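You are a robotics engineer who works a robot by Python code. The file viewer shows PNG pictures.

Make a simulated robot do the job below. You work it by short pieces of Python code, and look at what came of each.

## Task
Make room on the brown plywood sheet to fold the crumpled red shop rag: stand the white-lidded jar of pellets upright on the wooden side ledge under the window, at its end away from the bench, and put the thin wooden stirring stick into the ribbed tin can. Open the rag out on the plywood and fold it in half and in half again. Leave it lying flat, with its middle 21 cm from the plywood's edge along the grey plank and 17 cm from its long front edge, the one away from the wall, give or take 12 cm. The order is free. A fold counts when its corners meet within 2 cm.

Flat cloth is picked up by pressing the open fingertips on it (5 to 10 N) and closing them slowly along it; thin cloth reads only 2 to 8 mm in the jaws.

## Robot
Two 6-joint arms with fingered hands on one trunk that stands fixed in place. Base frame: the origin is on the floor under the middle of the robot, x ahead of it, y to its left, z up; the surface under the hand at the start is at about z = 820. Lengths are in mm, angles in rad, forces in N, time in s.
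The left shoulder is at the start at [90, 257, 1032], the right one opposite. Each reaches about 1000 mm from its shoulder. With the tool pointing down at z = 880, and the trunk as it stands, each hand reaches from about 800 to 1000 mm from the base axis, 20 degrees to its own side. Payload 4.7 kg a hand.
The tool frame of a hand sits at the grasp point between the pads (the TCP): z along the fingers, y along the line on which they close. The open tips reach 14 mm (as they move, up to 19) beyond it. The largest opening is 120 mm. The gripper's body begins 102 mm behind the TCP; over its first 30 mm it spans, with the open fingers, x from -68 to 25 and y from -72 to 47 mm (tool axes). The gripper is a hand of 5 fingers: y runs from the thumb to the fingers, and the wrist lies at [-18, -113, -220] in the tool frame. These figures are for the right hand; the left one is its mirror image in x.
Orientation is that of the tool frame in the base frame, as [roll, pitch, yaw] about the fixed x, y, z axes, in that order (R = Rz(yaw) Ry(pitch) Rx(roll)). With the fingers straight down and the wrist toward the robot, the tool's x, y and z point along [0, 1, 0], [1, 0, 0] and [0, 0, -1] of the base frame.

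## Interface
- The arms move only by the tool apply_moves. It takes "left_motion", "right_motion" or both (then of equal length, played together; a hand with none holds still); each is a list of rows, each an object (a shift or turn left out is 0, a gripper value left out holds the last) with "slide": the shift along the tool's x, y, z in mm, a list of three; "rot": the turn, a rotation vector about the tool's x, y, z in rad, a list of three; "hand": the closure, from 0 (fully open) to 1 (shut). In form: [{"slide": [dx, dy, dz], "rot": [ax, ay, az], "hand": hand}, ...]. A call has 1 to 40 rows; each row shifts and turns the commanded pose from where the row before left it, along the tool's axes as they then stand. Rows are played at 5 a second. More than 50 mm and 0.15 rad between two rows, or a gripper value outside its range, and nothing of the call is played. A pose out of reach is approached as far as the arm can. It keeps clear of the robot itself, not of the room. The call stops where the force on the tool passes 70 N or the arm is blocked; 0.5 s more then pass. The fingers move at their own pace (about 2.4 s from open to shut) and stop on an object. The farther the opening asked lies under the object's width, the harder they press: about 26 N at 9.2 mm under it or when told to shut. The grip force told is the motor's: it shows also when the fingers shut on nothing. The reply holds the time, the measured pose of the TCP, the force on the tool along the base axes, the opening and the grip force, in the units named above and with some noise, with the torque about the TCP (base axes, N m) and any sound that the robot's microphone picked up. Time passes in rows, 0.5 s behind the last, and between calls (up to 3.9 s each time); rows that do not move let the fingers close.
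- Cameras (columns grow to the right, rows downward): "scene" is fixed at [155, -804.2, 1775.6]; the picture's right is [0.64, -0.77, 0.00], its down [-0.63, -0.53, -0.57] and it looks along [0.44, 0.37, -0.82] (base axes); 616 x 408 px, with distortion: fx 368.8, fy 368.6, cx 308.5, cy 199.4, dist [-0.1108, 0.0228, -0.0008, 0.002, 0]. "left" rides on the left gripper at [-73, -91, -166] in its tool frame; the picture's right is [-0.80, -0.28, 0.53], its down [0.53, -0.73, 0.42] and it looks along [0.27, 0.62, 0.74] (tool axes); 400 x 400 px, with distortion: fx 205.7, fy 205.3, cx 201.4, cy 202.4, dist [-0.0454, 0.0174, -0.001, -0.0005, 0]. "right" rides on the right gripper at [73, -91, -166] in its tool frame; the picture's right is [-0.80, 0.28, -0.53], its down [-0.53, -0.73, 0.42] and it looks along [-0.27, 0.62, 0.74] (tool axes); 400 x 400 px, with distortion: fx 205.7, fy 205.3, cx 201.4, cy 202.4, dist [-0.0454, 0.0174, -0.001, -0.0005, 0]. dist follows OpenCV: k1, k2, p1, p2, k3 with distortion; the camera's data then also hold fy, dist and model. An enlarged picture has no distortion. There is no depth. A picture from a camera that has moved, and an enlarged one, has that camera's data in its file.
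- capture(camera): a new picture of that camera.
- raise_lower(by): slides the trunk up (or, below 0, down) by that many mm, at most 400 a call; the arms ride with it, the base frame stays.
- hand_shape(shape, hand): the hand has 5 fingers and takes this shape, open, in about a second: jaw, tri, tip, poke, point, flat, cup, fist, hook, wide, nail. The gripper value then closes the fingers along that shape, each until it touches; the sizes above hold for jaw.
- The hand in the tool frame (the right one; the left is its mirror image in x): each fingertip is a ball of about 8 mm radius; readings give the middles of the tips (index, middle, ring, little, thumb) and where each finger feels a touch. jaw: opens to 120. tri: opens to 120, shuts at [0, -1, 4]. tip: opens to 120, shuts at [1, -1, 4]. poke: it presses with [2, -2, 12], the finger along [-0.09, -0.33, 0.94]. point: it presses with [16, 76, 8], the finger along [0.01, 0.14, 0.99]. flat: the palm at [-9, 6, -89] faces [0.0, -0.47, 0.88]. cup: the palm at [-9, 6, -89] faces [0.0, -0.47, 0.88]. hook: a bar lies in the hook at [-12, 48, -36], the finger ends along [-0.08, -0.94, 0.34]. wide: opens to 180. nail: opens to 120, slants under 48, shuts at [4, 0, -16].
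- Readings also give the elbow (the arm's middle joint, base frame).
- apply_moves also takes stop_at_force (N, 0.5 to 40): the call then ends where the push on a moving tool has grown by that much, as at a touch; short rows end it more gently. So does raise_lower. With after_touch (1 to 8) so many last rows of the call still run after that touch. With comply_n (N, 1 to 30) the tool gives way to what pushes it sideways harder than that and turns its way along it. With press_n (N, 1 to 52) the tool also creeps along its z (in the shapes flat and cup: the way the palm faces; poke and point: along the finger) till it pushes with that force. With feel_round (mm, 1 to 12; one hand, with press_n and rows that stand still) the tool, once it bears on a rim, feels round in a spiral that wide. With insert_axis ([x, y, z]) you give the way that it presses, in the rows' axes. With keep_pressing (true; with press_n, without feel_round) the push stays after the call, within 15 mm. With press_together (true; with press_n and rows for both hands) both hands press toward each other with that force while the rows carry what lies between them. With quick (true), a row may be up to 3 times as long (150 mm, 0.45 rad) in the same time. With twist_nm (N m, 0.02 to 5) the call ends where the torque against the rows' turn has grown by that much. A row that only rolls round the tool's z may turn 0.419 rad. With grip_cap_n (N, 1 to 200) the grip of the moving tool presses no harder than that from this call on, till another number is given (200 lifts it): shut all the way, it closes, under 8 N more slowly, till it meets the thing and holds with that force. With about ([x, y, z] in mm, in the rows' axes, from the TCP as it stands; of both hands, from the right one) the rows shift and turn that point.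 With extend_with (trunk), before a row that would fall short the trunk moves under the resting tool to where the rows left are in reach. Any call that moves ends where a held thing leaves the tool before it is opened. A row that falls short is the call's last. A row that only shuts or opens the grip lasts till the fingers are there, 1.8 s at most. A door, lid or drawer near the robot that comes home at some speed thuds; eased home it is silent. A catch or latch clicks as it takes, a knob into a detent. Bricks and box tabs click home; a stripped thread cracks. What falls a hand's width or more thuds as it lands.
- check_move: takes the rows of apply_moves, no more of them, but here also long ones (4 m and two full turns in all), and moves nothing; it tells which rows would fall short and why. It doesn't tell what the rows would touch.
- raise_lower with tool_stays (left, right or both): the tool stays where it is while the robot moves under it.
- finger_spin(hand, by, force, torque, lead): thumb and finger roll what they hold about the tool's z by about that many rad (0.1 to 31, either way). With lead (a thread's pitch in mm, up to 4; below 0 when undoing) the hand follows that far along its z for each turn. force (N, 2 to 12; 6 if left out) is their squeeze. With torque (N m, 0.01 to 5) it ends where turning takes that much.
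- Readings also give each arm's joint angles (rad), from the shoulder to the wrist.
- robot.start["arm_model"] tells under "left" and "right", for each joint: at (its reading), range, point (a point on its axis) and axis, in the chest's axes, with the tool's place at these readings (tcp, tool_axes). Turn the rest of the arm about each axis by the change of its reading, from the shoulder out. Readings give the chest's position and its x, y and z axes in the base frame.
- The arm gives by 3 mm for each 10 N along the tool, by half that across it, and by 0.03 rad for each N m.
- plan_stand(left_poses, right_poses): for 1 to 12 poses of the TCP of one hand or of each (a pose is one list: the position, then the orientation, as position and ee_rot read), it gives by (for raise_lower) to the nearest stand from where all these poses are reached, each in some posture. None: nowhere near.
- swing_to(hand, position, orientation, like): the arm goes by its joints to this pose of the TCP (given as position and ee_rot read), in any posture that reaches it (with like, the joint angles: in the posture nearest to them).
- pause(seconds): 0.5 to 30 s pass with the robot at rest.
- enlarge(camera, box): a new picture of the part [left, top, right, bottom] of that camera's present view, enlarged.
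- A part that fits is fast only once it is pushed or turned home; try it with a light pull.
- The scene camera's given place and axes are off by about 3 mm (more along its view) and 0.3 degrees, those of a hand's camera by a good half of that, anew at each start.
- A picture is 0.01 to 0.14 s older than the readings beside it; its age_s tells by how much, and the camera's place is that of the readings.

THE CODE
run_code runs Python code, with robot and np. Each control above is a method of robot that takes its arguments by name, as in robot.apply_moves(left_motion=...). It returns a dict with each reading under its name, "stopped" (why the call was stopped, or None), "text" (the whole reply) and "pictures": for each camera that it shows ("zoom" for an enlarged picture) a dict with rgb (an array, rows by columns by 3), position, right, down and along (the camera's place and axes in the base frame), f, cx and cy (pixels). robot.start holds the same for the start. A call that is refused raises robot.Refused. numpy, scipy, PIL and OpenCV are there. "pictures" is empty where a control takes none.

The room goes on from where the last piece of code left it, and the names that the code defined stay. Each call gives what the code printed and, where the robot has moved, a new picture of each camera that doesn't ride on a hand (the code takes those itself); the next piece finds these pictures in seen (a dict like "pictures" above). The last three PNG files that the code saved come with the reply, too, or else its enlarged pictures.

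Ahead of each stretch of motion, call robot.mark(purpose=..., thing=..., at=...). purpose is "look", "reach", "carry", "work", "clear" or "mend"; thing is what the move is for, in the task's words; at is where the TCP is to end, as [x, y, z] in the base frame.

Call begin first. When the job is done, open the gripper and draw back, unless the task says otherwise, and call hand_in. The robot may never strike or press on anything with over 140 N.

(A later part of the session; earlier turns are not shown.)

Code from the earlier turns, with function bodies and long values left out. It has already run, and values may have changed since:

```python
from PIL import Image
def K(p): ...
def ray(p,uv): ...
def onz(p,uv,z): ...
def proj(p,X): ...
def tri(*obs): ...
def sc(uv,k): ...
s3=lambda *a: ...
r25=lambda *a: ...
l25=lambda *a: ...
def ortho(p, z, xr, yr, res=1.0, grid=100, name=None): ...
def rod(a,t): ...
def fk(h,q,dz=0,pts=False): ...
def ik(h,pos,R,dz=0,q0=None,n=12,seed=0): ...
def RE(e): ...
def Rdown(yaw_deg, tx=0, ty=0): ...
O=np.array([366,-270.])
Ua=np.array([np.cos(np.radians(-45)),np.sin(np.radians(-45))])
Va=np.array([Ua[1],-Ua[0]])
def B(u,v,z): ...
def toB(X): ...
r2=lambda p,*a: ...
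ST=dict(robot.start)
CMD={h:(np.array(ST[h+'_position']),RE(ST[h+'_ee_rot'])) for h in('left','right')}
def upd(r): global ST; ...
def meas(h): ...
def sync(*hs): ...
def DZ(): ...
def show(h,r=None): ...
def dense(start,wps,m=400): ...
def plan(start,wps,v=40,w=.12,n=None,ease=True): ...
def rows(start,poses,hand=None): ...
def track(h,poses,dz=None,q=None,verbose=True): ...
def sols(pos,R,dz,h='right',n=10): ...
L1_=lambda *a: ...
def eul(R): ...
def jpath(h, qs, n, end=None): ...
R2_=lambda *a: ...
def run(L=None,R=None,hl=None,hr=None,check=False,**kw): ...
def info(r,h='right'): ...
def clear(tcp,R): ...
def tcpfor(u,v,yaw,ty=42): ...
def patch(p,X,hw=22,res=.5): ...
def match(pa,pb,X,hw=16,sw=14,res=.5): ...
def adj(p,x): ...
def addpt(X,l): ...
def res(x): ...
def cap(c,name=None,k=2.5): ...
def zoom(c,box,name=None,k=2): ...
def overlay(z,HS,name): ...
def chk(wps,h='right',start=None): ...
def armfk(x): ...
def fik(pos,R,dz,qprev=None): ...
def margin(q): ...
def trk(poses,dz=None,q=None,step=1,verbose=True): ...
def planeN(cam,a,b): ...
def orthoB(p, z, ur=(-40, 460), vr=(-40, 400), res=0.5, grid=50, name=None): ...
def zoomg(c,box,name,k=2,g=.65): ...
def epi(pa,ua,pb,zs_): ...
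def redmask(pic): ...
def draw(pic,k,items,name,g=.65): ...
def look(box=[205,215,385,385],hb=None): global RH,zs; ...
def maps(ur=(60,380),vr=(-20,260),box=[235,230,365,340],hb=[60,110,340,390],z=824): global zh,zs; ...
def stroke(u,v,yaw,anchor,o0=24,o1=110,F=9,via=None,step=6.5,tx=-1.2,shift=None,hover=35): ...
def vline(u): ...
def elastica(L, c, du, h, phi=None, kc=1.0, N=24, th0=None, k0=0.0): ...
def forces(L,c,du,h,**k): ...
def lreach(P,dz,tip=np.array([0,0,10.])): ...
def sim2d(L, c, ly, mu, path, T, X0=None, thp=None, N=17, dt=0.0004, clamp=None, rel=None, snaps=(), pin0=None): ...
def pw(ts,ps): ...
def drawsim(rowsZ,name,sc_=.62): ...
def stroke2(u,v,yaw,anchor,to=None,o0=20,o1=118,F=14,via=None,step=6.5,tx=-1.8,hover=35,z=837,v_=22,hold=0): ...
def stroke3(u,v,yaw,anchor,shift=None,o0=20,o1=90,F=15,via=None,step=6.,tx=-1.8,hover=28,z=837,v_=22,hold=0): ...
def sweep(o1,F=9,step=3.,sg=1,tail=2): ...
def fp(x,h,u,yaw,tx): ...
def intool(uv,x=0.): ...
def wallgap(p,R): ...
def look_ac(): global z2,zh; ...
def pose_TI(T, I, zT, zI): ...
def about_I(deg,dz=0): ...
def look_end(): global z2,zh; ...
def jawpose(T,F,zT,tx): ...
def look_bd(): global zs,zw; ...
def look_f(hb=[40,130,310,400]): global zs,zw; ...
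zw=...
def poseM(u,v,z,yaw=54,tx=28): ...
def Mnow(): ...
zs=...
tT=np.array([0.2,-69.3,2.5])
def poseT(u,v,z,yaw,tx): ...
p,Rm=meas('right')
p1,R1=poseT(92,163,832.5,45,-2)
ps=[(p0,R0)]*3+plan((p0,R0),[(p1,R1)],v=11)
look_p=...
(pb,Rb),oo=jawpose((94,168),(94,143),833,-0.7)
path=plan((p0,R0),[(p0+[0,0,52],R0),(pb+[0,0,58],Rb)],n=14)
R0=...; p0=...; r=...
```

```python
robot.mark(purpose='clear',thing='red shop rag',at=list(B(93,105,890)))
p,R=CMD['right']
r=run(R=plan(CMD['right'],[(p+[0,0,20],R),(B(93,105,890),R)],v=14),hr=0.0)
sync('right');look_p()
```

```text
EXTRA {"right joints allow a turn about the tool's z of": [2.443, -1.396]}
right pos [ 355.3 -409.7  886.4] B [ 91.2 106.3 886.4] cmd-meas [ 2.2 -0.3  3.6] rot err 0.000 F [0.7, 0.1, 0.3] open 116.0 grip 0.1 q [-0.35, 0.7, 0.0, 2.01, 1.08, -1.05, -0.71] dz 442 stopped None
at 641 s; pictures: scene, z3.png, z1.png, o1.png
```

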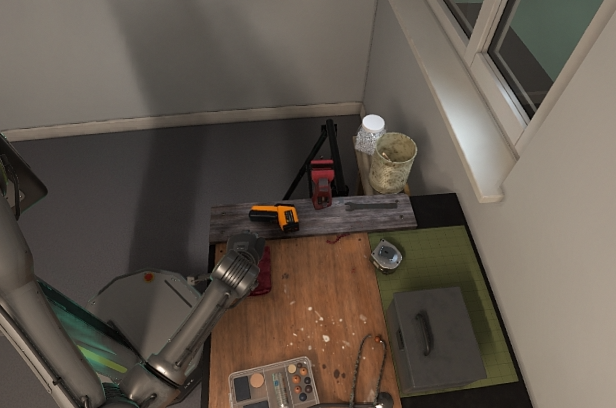

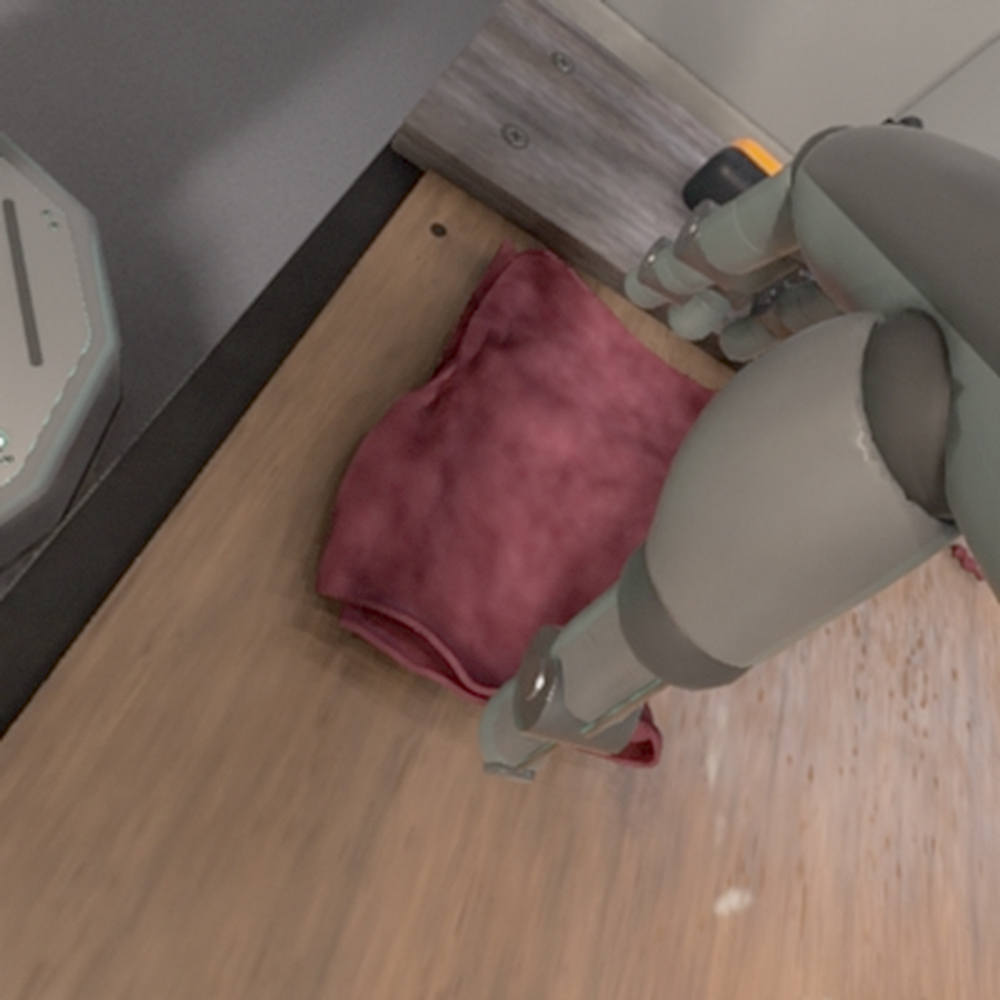

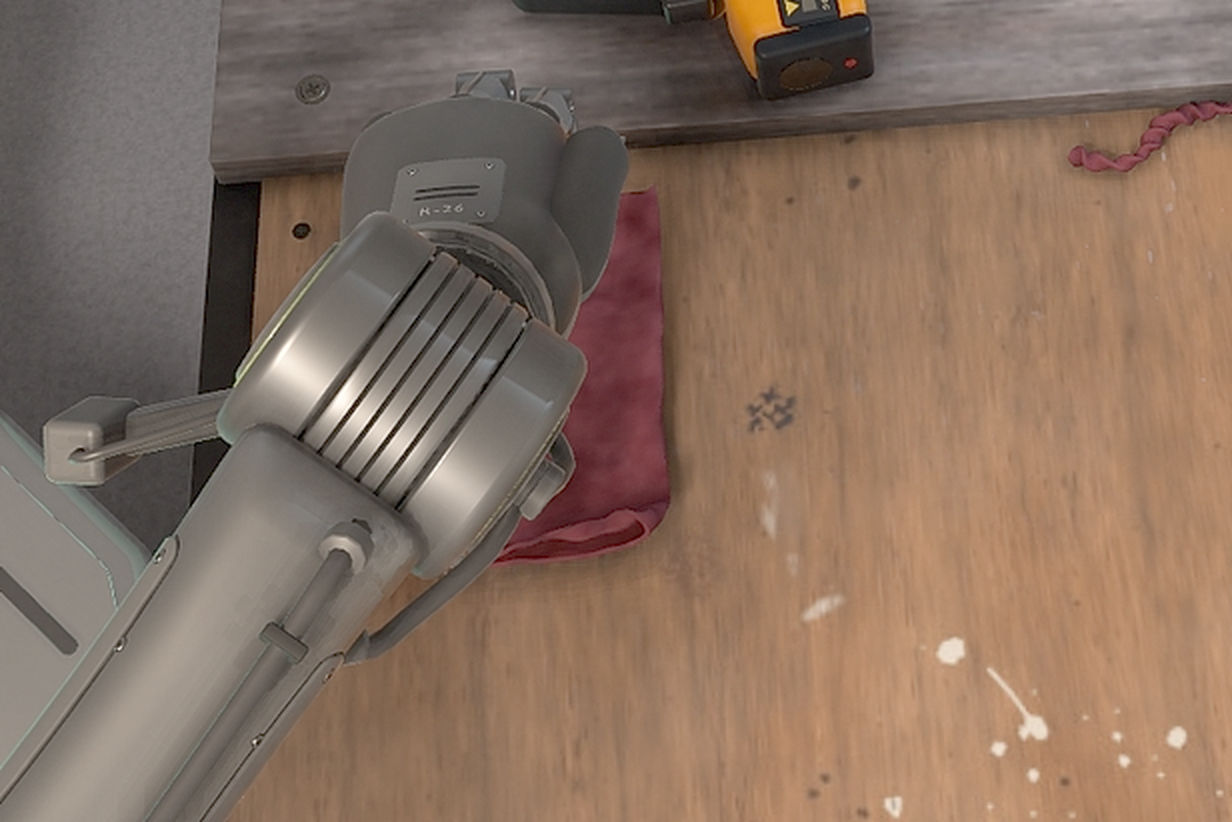

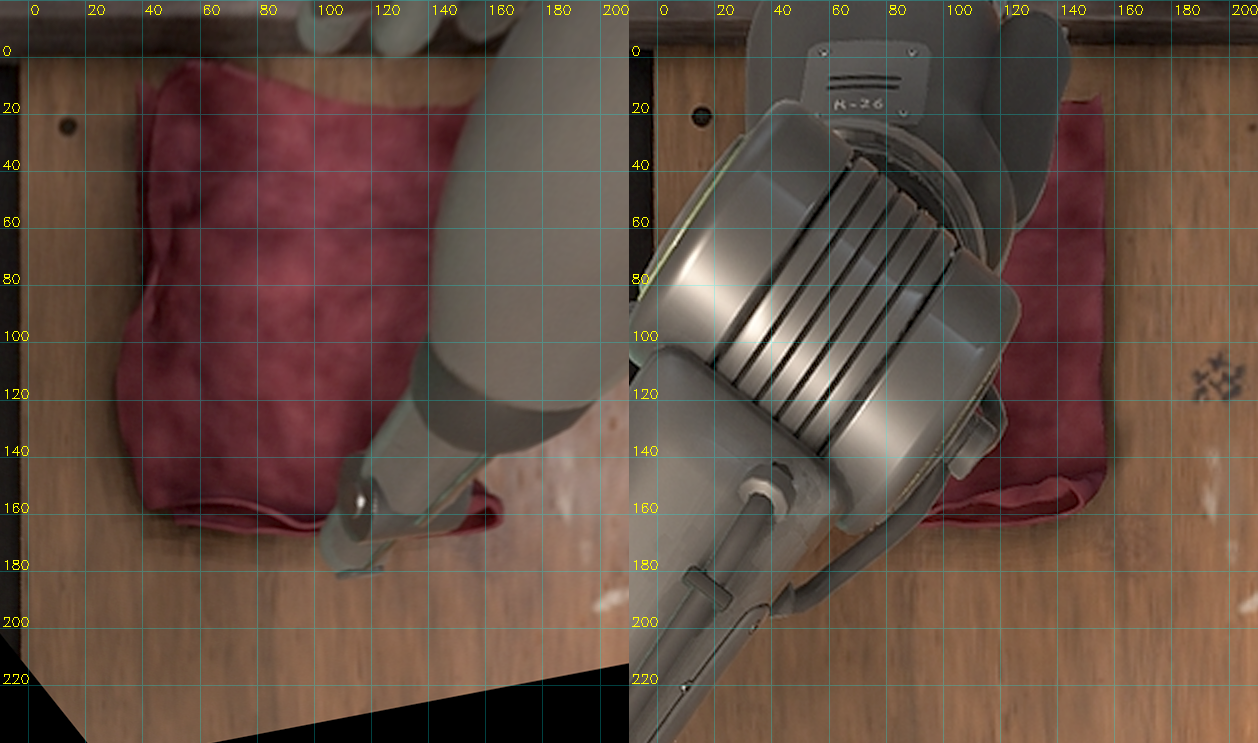

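```python
za=zoomg('right',[120,165,220,265],'z1.png',2.5,.5)
zb=zoomg('right',[100,245,220,345],'z2.png',2.5,.5)
zc=zoomg('scene',[245,270,285,305],'z3.png',2.,.6)
```

```text
at 641 s; pictures: z1.png, z2.png, z3.png
```

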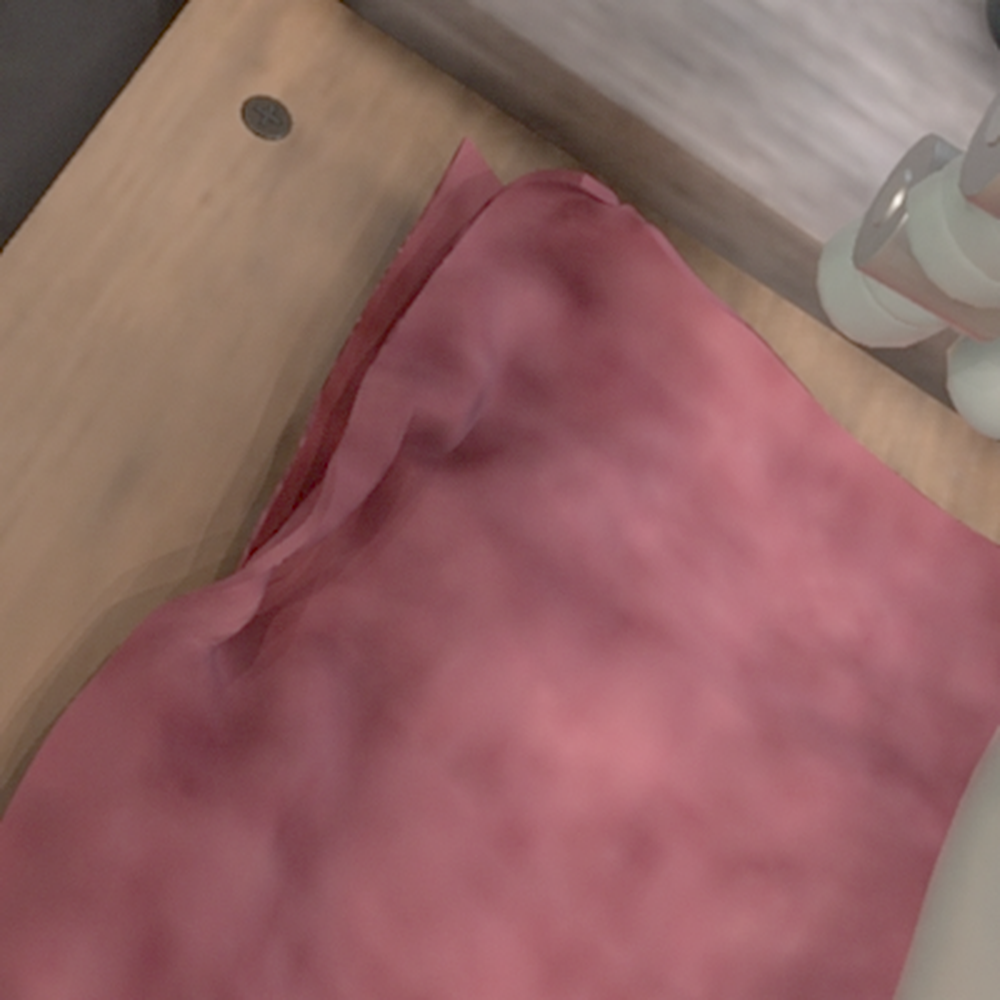

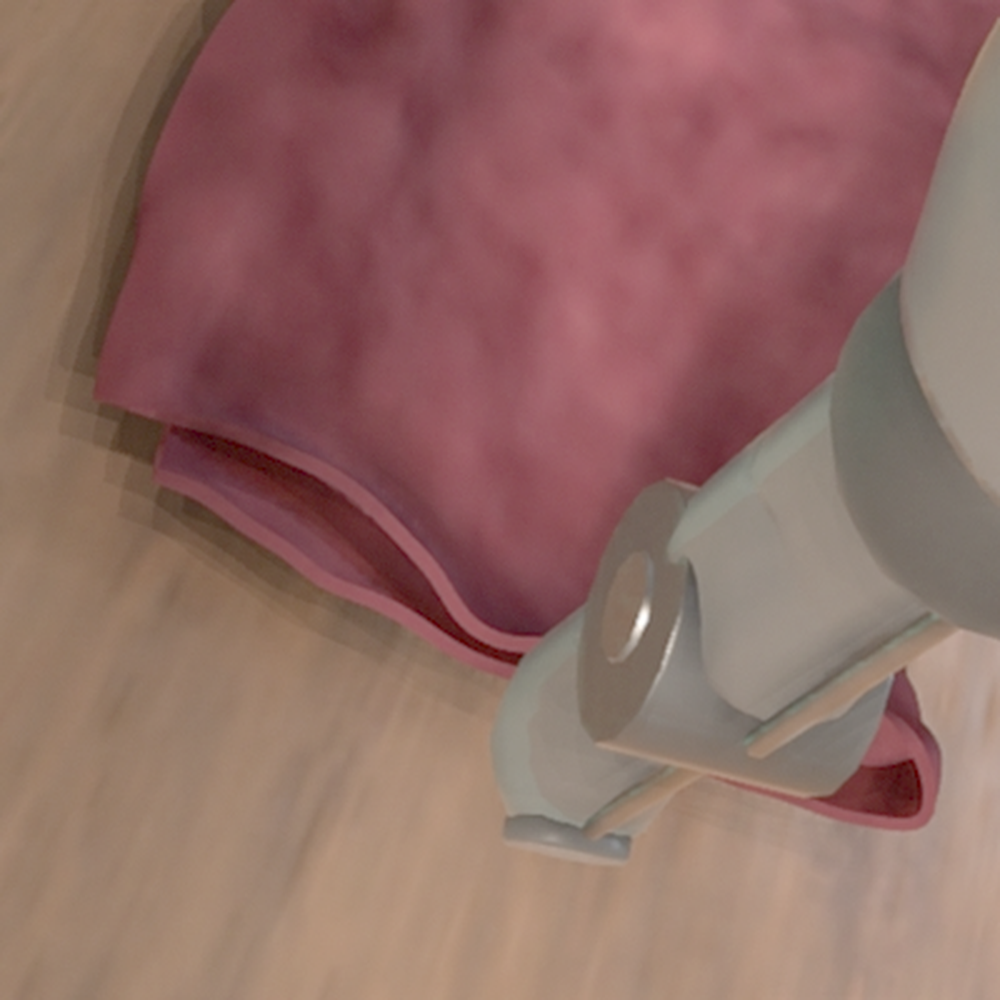

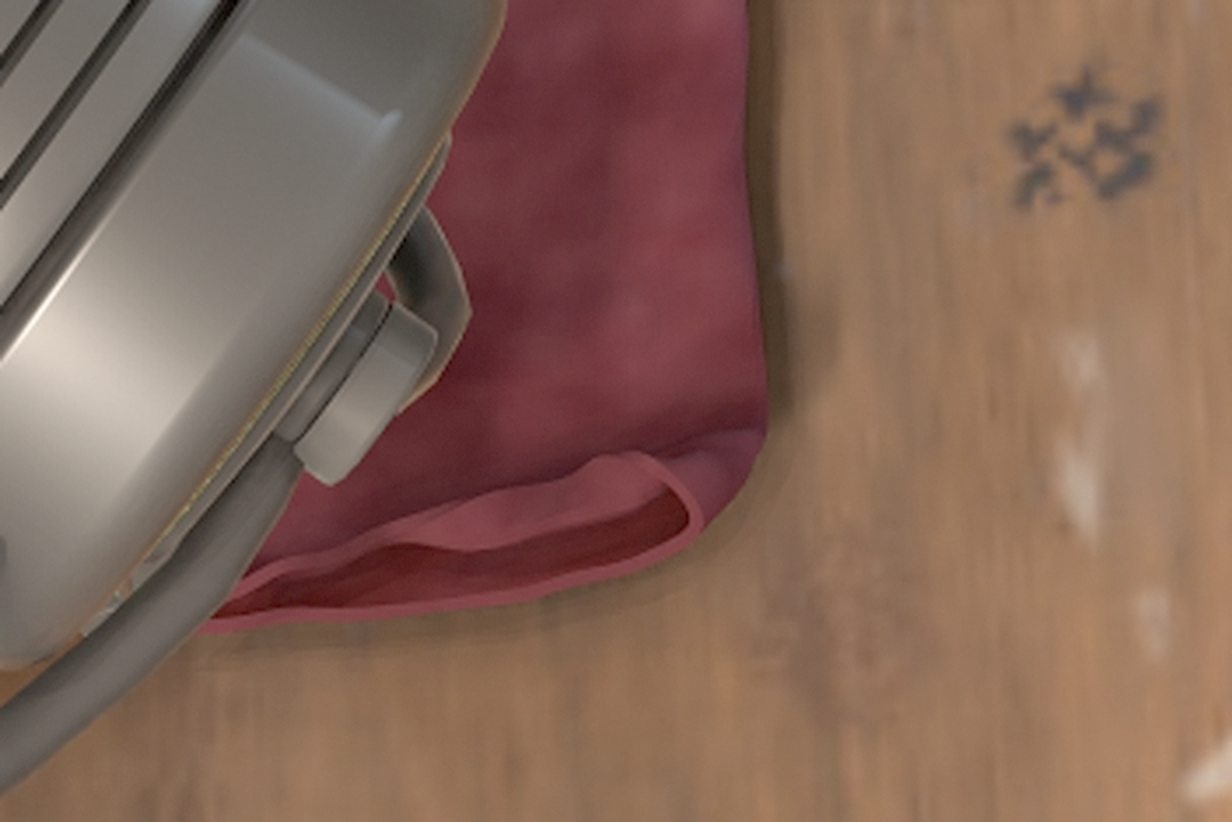

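```python
am=robot.start['arm_model']
print(am['left'])
print({k:ST[k] for k in ST if 'chest' in k or 'left' in k})
print(O,Ua,Va,B(40,15,825))
```

```text
{'at': [2.00503, -0.03683, 0.0, 0.75259, 0.16546, -2.01847, 0.588], 'range': [[-1.15192, 2.96706], [-0.40143, 2.56563], [0.0, 0.0], [0.03491, 2.51327], [-2.86234, 2.86234], [-2.00713, 2.00713], [-3.00197, 3.00197]], 'point': [[66.9, 194.0, 0.0], [87.1, 260.2, 30.2], [196.7, 204.9, 66.8], [438.6, 67.1, 180.2], [502.5, 11.9, 249.5], [576.7, -98.3, 427.0], [610.0, -98.5, 383.2]], 'axis': [[0.0009, -0.9561, -0.2929], [-0.4234, -0.2657, 0.8661], [0.0, 0.0, 0.0], [-0.2985, -0.8617, -0.4103], [-0.3349, 0.4972, -0.8004], [-0.4416, -0.8332, -0.3328], [-0.6054, 0.003, 0.7959]], 'slides': [False, False, False, False, False, False, False], 'tcp': [691.1, -117.0, 207.3], 'tool_axes': [[0.0001, 1.0, -0.0037], [1.0, -0.0001, 0.0045], [0.0045, -0.0037, -1.0]]}
{'left_position': [700.1, -124.1, 1642.9], 'left_ee_rot': [-3.139, -0.003, 1.572], 'left_force': [0.4, 0.6, 0.0], 'left_ft_torque': [0.01, -0.01, -0.01], 'left_opening': 119.5, 'left_grasp_force': 0.1, 'left_shape': 'jaw', 'left_fingertips': [[-7.0, 68.3, 4.0], [12.7, 67.6, 5.2], [33.5, 69.1, 0.0], [50.8, 66.8, -21.8], [0.5, -69.4, 3.3]], 'left_joint angles': [2.0, -0.037, 0.0, 0.763, 0.164, -2.025, 0.586], 'left_elbow': [440.0, 64.0, 1620.4], 'trunk travel left (down, up)': [-919.0, 21.0], 'chest position': [4.4, -4.1, 1443.1], 'chest axes': [[1.0, 0.0, -0.003], [0.0, 1.0, 0.0026], [0.003, -0.0026, 1.0]], 'left_mean force': [-0.01, -0.08, -0.17]}
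[ 366. -270.] [ 0.7 -0.7] [-0.7 -0.7] [ 383.7 -308.9  825. ]
at 641 s; pictures: none, as the robot has not moved
```

```python
from scipy.spatial.transform import Rotation as Rot_
import time
def fkL(q,h='left'):
    a=am[h];p=np.array(a['tcp'],float);R=np.array(a['tool_axes'],float).T
    pts=[np.array(x,float) for x in a['point']]
    for i in range(6,-1,-1):
        if i==2: continue
        Rm=rod(np.array(a['axis'][i])/np.linalg.norm(a['axis'][i]),q[i]-a['at'][i]);c=np.array(a['point'][i],float)
        p=c+Rm@(p-c);R=Rm@R
        for j in range(i+1,7): pts[j]=c+Rm@(pts[j]-c)
    return p,R,pts
rng=np.random.default_rng(0);rg=np.array(am['left']['range'])
Q=rng.uniform(rg[:,0],rg[:,1],(30000,7));Q[:,1]=rng.uniform(-.4,.3,30000)
out=[]
for q in Q:
    p,R,pts=fkL(q)
    if p[1]<-250 and R[2,2]<-.3 and pts[5][2]>p[2]+80: out.append(np.r_[p,q,R[:,2],pts[5]])
out=np.array(out);print(len(out))
np.set_printoptions(suppress=True,linewidth=200,precision=2)
d=np.hypot(out[:,0]-380,out[:,1]+320);print(out[np.argsort(d)[:12]])
```

```text
334
[[ 357.05 -321.69  294.58    1.95   -0.16    0.      1.09   -1.31    1.68    1.1    -0.1    -0.95   -0.31  477.23 -140.58  414.85]
 [ 407.54 -297.61  340.09    2.84   -0.24    0.      0.06    0.7    -1.96   -2.09    0.93   -0.03   -0.36  243.38 -295.88  526.51]
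 [ 343.78 -302.94  404.24    2.9    -0.11    0.      0.08    0.78   -1.73   -0.26    0.46    0.17   -0.87  212.53 -229.77  602.03]
 [ 403.88 -286.99  433.86    2.39   -0.06    0.      1.03    0.59   -1.94    1.15    0.18   -0.52   -0.83  264.87 -134.56  572.25]
 [ 421.14 -304.67  467.86    2.88   -0.14    0.      0.11    0.29   -1.53    0.34    0.61    0.04   -0.79  211.68 -246.39  588.01]
 [ 422.49 -339.69  245.57    2.54   -0.35    0.      0.48    0.35   -1.96    0.37    0.24    0.31   -0.92  283.23 -331.56  451.11]
 [ 425.24 -305.35  330.46    2.3    -0.1     0.      0.8    -2.05    1.78    2.77    0.34   -0.13   -0.93  383.12 -167.36  532.66]
 [ 384.99 -272.6   369.8     2.05   -0.01    0.      1.26    1.31   -1.55    0.      0.09   -0.53   -0.84  400.37  -61.58  499.95]
 [ 333.19 -333.35  216.18    1.81   -0.3     0.      1.34   -1.88    1.68   -2.47   -0.53   -0.32   -0.78  434.1  -153.98  355.27]
 [ 413.26 -355.86  189.49    2.09   -0.24    0.      0.31   -1.19    1.85    1.28   -0.3    -0.67   -0.68  588.92 -228.42  310.36]
 [ 430.66 -334.54   54.91    1.85   -0.34    0.      0.6     1.54   -1.88   -1.02   -0.28   -0.16   -0.95  587.47 -246.63  226.32]
 [ 378.16 -264.87  321.69    2.09   -0.04    0.      0.92    1.88   -1.89   -1.95   -0.01   -0.86   -0.52  478.4  -108.78  486.87]]
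at 641 s; pictures: none, as the robot has not moved
```

```python
from scipy.optimize import minimize
tgt=B(45,20,830)
def eul(R): return list(Rot_.from_matrix(R).as_euler('xyz'))
res=[]
for k in range(40):
    q0=out[np.argsort(d)[k],3:10]
    def f(q):
        p,R,pts=fkL(q);return p[2]+.2*((p[0]+4.4-tgt[0])**2+(p[1]-4.1-tgt[1])**2)+3000*max(0,R[2,2]+.6)**2+.1*max(0,p[2]+90-pts[5][2])**2
    s=minimize(f,q0,bounds=[(a+.03,b-.03) if b>a else (0,0) for a,b in rg],method='L-BFGS-B')
    p,R,pts=fkL(s.x);res.append((p[2],s.x,p,R,pts))
res.sort(key=lambda t:t[0])
for z,q,p,R,pts in res[:40:3]:
    r=robot.plan_stand(left_poses=[list(tgt)+eul(R)])
    print(np.round(p),np.round(q,2),np.round(R[:,2],2),np.round(pts[3]),np.round(pts[5]),r['text'][:120])
```

```text
[ 385. -316.   56.] [ 2.07 -0.37  0.    0.06  1.62 -1.98 -0.4 ] [-0.71  0.29 -0.64] [363. -50. 136.] [ 593. -278.  186.] by: None
[ 385. -316.   56.] [ 2.07 -0.37  0.    0.06  1.62 -1.98 -0.4 ] [-0.71  0.29 -0.64] [363. -50. 136.] [ 593. -278.  186.] by: None
[ 385. -316.   56.] [ 2.07 -0.37  0.    0.06  1.62 -1.98 -0.4 ] [-0.71  0.29 -0.64] [363. -50. 136.] [ 593. -278.  186.] by: None
[ 388. -325.   59.] [ 2.19 -0.37  0.    0.06 -1.83  1.98 -2.97] [-0.75  0.32 -0.58] [338. -59. 168.] [ 553. -295.  242.] by: None
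[ 383. -312.   66.] [ 1.91 -0.37  0.    0.4  -1.48  1.98  2.74] [-0.65  0.23 -0.72] [392. -35.  87.] [ 590. -272.  197.] by: None
[ 383. -312.   66.] [ 1.91 -0.37  0.    0.4  -1.48  1.98  2.74] [-0.65  0.23 -0.72] [392. -35.  87.] [ 590. -272.  197.] by: None
[ 383. -312.   66.] [ 1.91 -0.37  0.    0.4   1.66 -1.98 -0.4 ] [-0.65  0.23 -0.73] [392. -35.  87.] [ 590. -272.  197.] by: None
[ 383. -312.   66.] [ 1.91 -0.37  0.    0.4   1.66 -1.98 -0.4 ] [-0.65  0.23 -0.73] [392. -35.  87.] [ 590. -272.  197.] by: None
[ 383. -312.   66.] [ 1.91 -0.37  0.    0.4   1.66 -1.98 -0.4 ] [-0.65  0.23 -0.72] [392. -35.  87.] [ 590. -272.  197.] by: None
[ 383. -312.   66.] [ 1.91 -0.37  0.    0.4   1.66 -1.98 -0.4 ] [-0.65  0.23 -0.73] [392. -35.  87.] [ 590. -272.  197.] by: None
[ 383. -312.   66.] [ 1.91 -0.37  0.    0.4   1.66 -1.98 -0.4 ] [-0.65  0.23 -0.73] [392. -35.  87.] [ 590. -272.  197.] by: None
[ 383. -312.   69.] [ 1.82 -0.37  0.    0.62 -1.63  1.98 -2.97] [-0.76  0.25 -0.6 ] [405. -26.  58.] [ 580. -257.  210.] by: None
[ 383. -312.   69.] [ 1.82 -0.37  0.    0.62 -1.63  1.98 -2.97] [-0.76  0.25 -0.6 ] [405. -26.  58.] [ 580. -257.  210.] by: None
[ 383. -312.   69.] [ 1.82 -0.37  0.    0.62 -1.63  1.98 -2.97] [-0.76  0.25 -0.6 ] [405. -26.  58.] [ 580. -257.  210.] by: None
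at 641 s; pictures: scene
```

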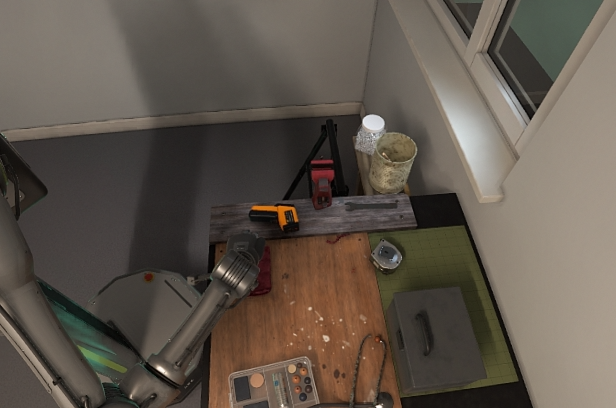

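```python
zw_prev,za_prev,zb_prev=zw,za,zb
T=(B(95,35,885),Rdown(-45,tx=0))
robot.mark(purpose='reach',thing='red shop rag',at=list(T[0]))
P=plan(CMD['right'],[T],v=25,w=.13)
if run(R=P,hr=.45,check=True):
    r=run(R=P,hr=.45,grip_cap_n=200)
    sync('right')
    zw=zoomg('right',[60,110,340,390],'z3.png',2.5,.6)
    zs=zoomg('scene',[215,225,305,315],'z1.png',2.,.6)
    Image.fromarray(np.hstack([orthoB(p,826,(-10,210),(-20,200),res=.35,grid=20) for p in (zw,zs)])).save('o1.png')
```

```text
every row is in reach
EXTRA {"right joints allow a turn about the tool's z of": [1.047, -2.793]}
right pos [ 409.3 -361.5  886.8] B [ 95.32  34.08 886.8 ] cmd-meas [-0.87 -0.42 -1.8 ] rot err 0.008 F [0.3, -0.3, -0.8] open 66.6 grip 0.0 q [-0.24, 0.01, 0.0, 2.17, -0.4, -1.43, 0.68] dz 442 stopped None
at 645 s; pictures: scene, z3.png, z1.png, o1.png
```

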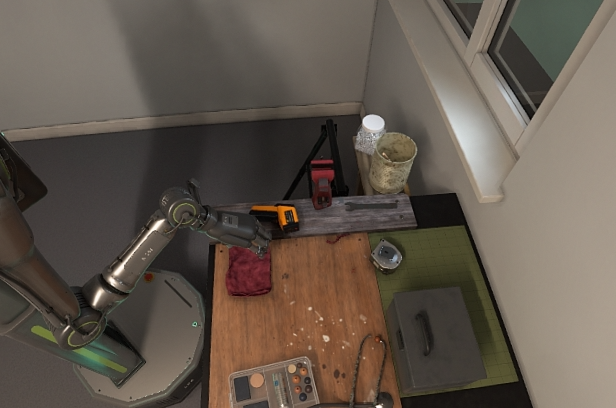

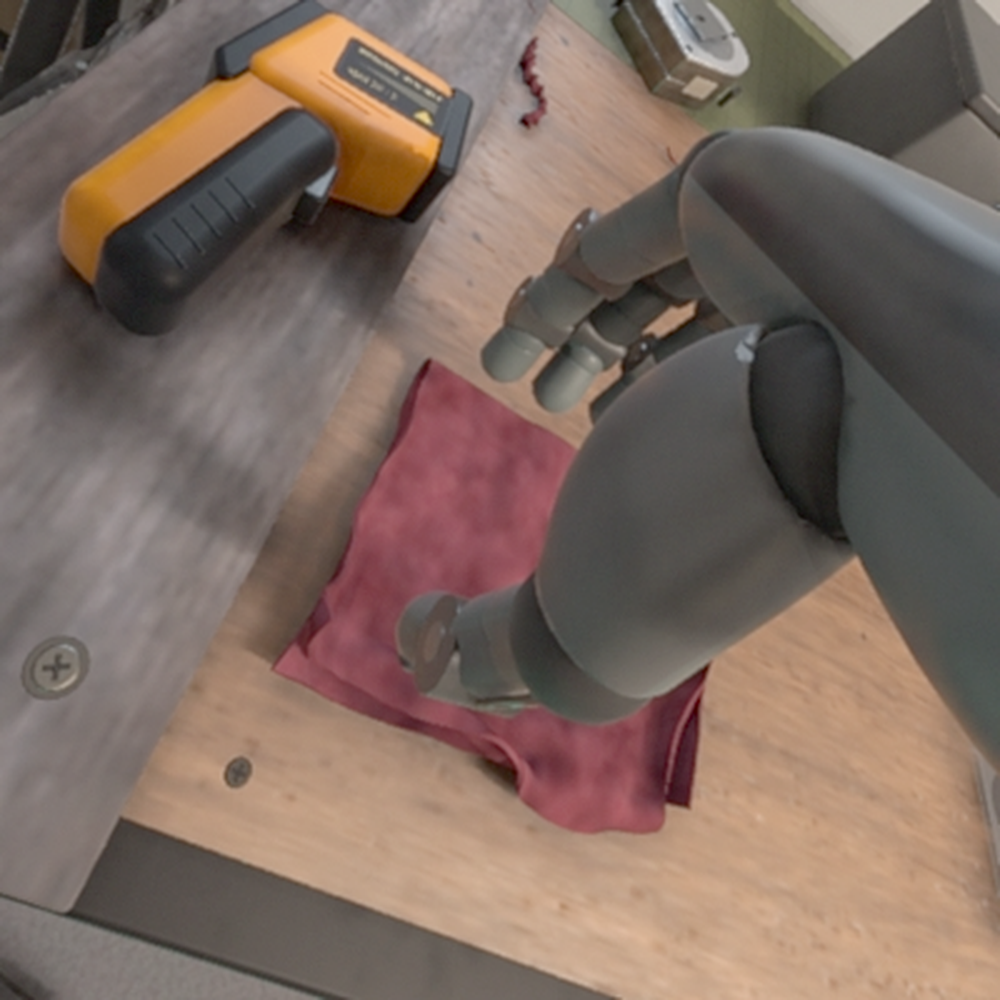

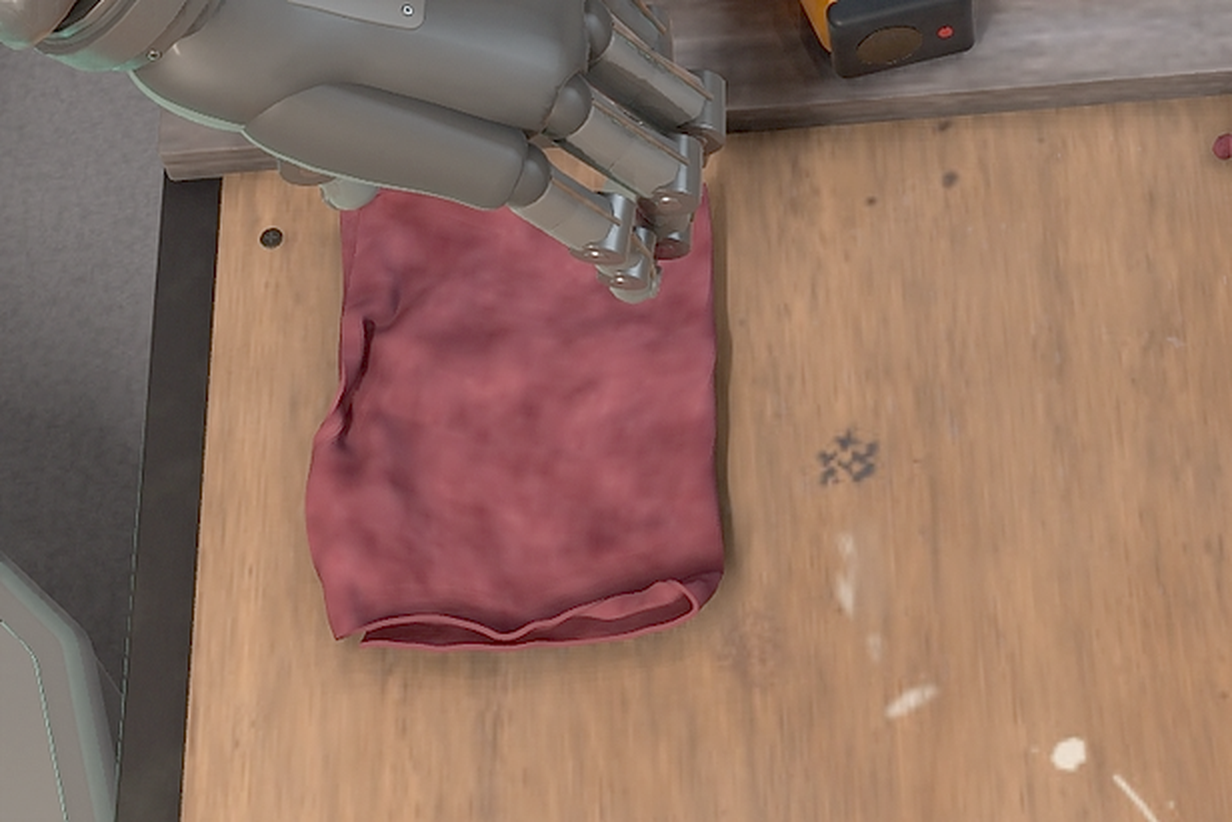

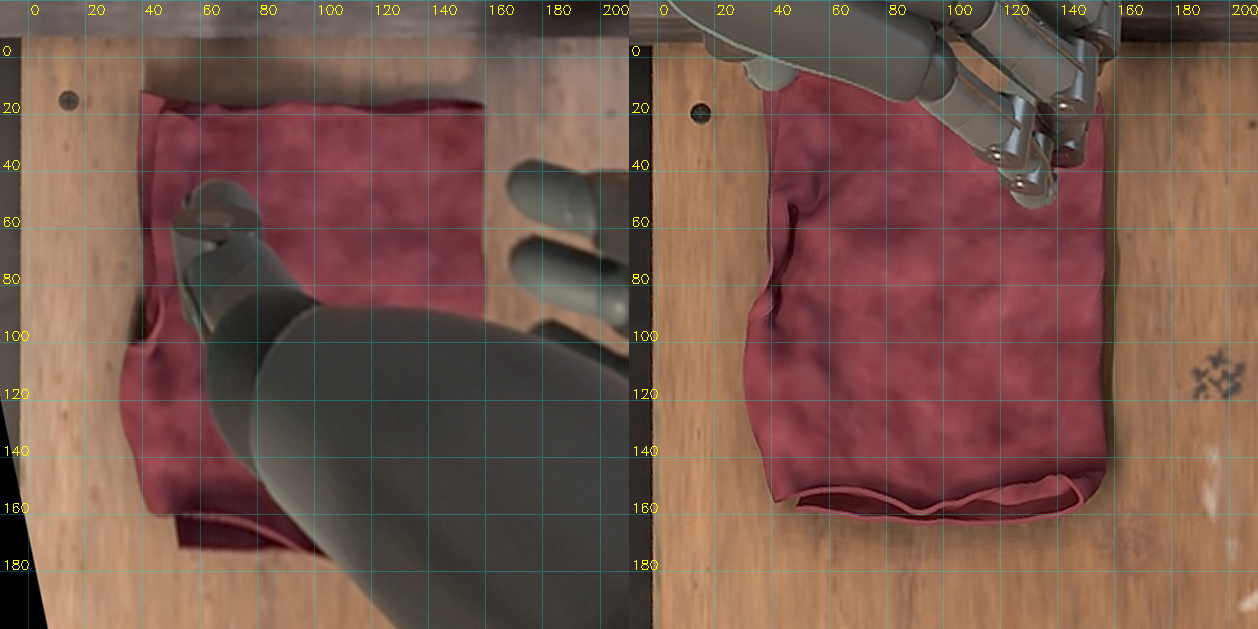

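```python
zd=zoomg('right',[120,245,190,315],'z1.png',2.5,.5)
ze=zoomg('right',[190,275,270,355],'z2.png',2.5,.5)
zf=zoomg('right',[135,200,205,270],'z3.png',2.5,.5)
```

```text
at 645 s; pictures: z1.png, z2.png, z3.png
```

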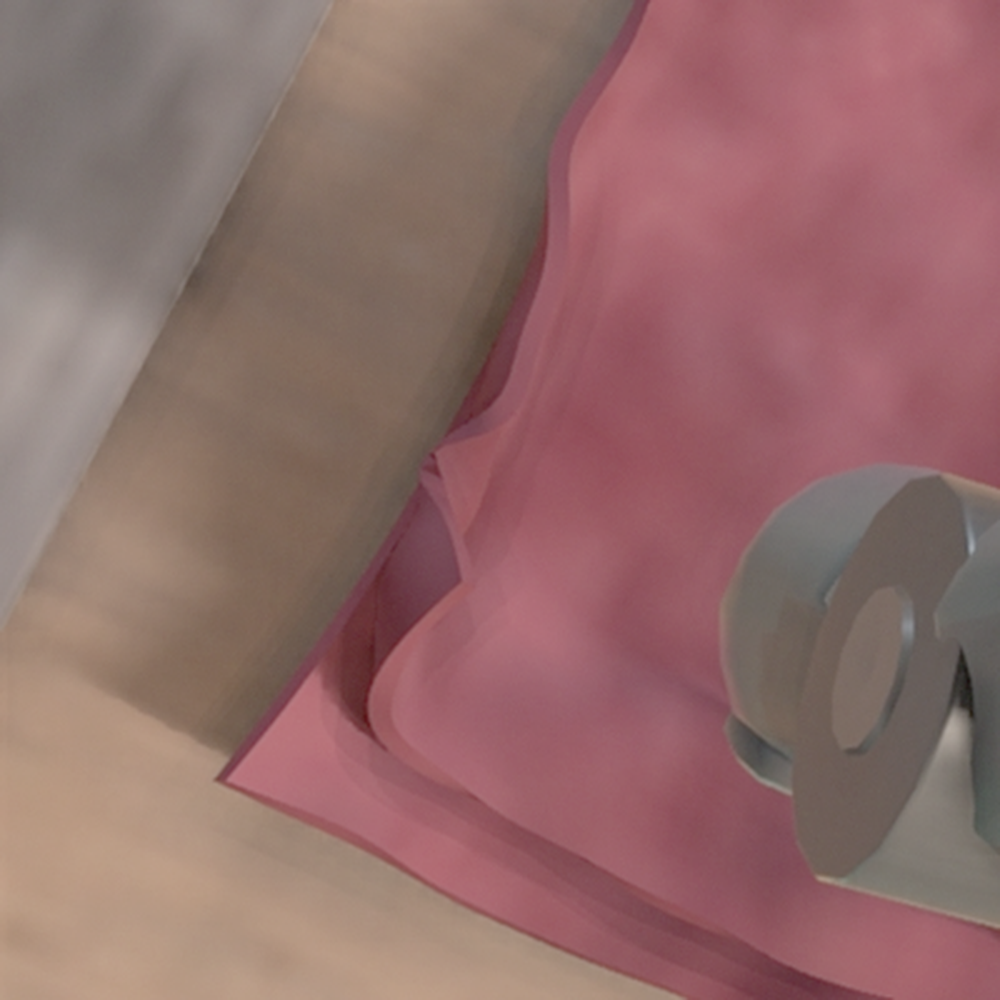

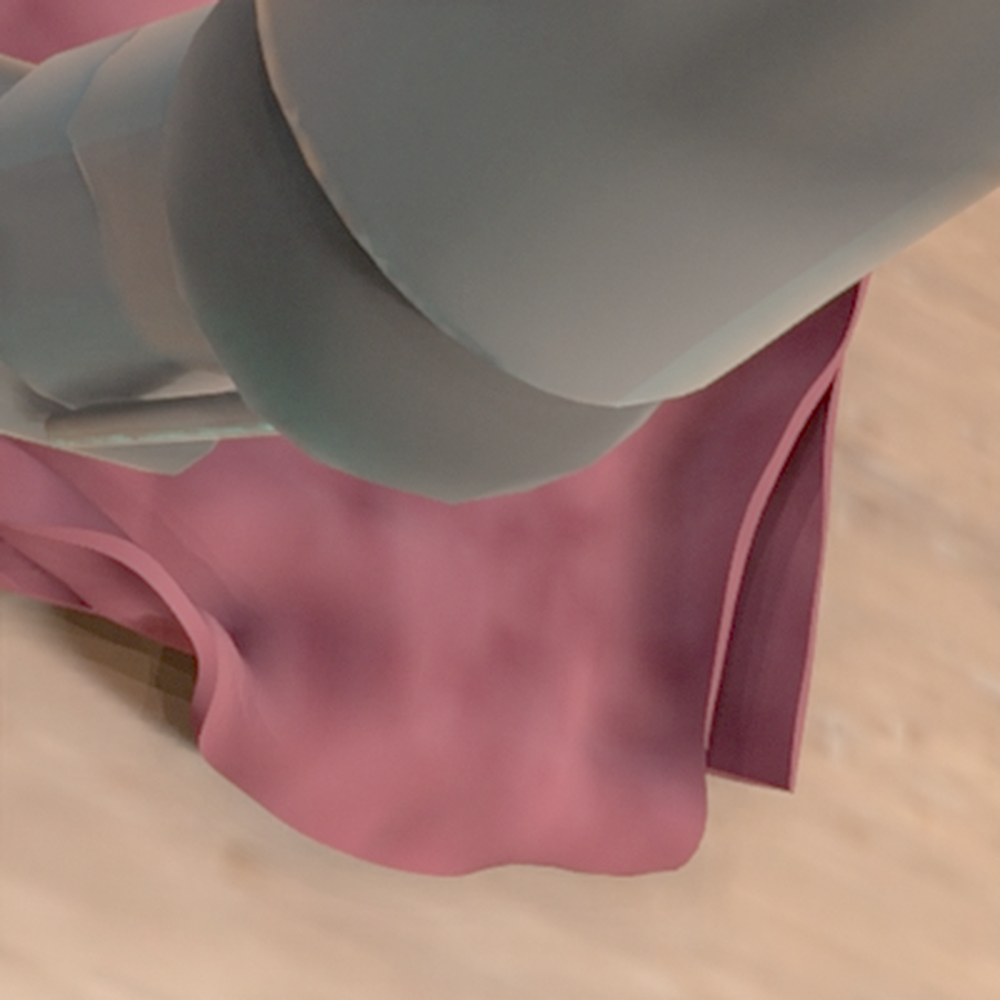

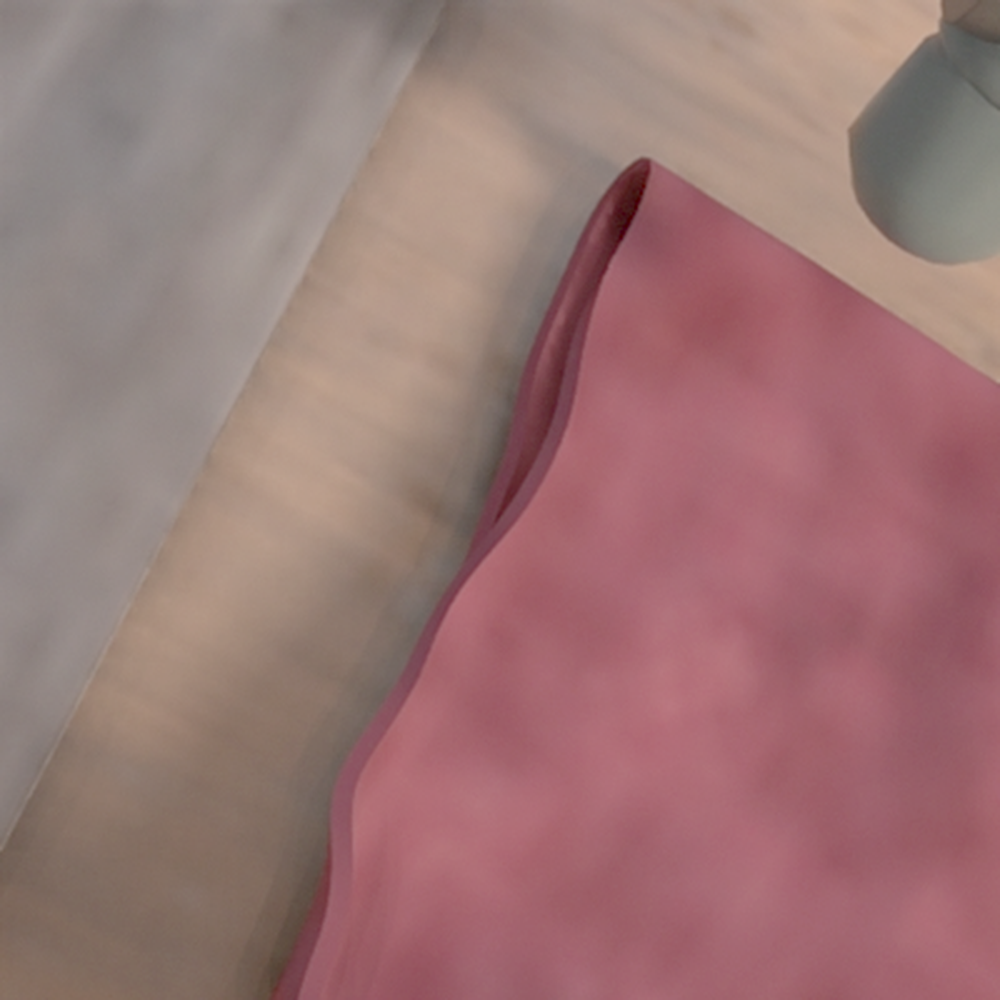

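```python
def T2(*obs):
    X,e=tri(*[(p,np.array(uv)/k) for p,uv,k in obs]);return np.round(toB(X),1),e
print('D',T2((za,(465,138),2.5),(zd,(218,780),2.5)))
print('B',T2((za,(582,175),2.5),(zd,(435,455),2.5)))
print('B2',T2((za,(612,203),2.5),(zd,(435,455),2.5)))
print('B3',T2((za,(582,175),2.5),(zd,(465,580),2.5)))
print('bend',T2((za,(510,183),2.5),(zd,(375,720),2.5)))
print('C',T2((zb,(157,480),2.5),(ze,(795,792),2.5),(zs,(360,643),2)))
print('A',T2((zb,(97,398),2.5),(ze,(695,860),2.5),(zs,(337,638),2)))
print('A',T2((zb,(97,398),2.5),(zs,(337,638),2)))
print('HL',T2((zf,(648,160),2.5),(zs,(706,185),2)))
print('HR',T2((zb,(928,820),2.5),(zs,(697,608),2)))
print('mid edge',T2((zb,(510,645),2.5),(zs,(505,638),2)))
```

```text
D (array([ 37.9,  10.7, 831. ]), [0.0, 0.0])
B (array([ 56.7,  12.8, 841.8]), [3.6, 3.6])
B2 (array([ 59.9,  13.2, 839.9]), [1.0, 1.0])
B3 (array([ 52.6,  17.3, 845.7]), [0.2, 0.2])
bend (array([ 45. ,  17.9, 836.5]), [0.7, 0.7])
C (array([ 50.4, 163.2, 836.8]), [1.5, 0.6, 1.4])
A (array([ 41.9, 157.6, 829.6]), [1.0, 0.3, 0.8])
A (array([ 41.7, 157.7, 829.7]), [0.9, 0.9])
HL (array([155.6,  16.3, 831.7]), [0.1, 0.1])
HR (array([150.8, 166.1, 851.3]), [0.7, 0.7])
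mid edge (array([ 94.2, 166.9, 844.7]), [0.1, 0.1])
at 645 s; pictures: none, as the robot has not moved
```

```python
def land(T,F,tx=0,zT=836,via=None,press=9,v=16):
    (p,R),o=jawpose(T,F,zT,tx)
    W=([] if via is None else via)+[(p+[0,0,22],R),(p,R)]
    P=plan(CMD['right'],W,v=v,w=.12)
    r=run(R=P,hr=1-o/120,grip_cap_n=200)
    r=run(R=[CMD['right']]*4,hr=1-o/120,press_n=press,grip_cap_n=1);info(r)
    return o
def sweep(o,pin,slip=0,extra=2):
    p,R=CMD['right'];d=(120-o)/2-slip;n=max(3,int(round((120-o)/10)))
    s=-1 if pin=='F' else 1
    P=[(p+s*R[:,1]*np.array([1,1,0])*d*min(1,(i+1)/n),R) for i in range(n+extra)]
    r=run(R=P,hr=0.0);info(r);return r
robot.mark(purpose='mend',thing='red shop rag',at=list(B(74,22,835)))
o=land((76,21),(140,28),tx=0);print(o)
look_a=zoomg('right',[60,130,330,400],'z3.png',2.5,.6)
```

```text
EXTRA {"right joints allow a turn about the tool's z of": [1.047, -2.967]}
right pos [ 427.6 -363.6  841.3] B [109.74  22.63 841.3 ] cmd-meas [-2.52 -0.45 -1.8 ] rot err 0.008 F [0.5, 0.0, 0.1] open 47.0 grip 0.1 q [-0.2, 0.0, 0.0, 2.0, -0.46, -1.37, 0.82] dz 442 stopped None
EXTRA {'left_mean force': [-0.04, -0.24, 0.03], 'right_mean force': [-0.69, -0.53, 7.23], "right joints allow a turn about the tool's z of": [1.047, -3.142]}
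right pos [ 426.9 -365.   836. ] B [110.24  24.11 836.  ] cmd-meas [0. 0. 0.] rot err 0.000 F [-1.7, -1.0, 10.6] open 47.6 grip 0.1 q [-0.2, 0.0, 0.0, 1.99, -0.47, -1.35, 0.83] dz 441 stopped None
['right_ft_torque: [-0.07, 0.03, -0.02]', 'right_fingertips: [[7.3, 32.4, 5.2], [-13.7, 31.6, 6.0], [-32.6, 33.6, 0.6], [-50.0, 35.3, -15.2], [-0.5, -34.0, 4.2]]']
47.38167441127949
at 648 s; pictures: scene, z3.png
```

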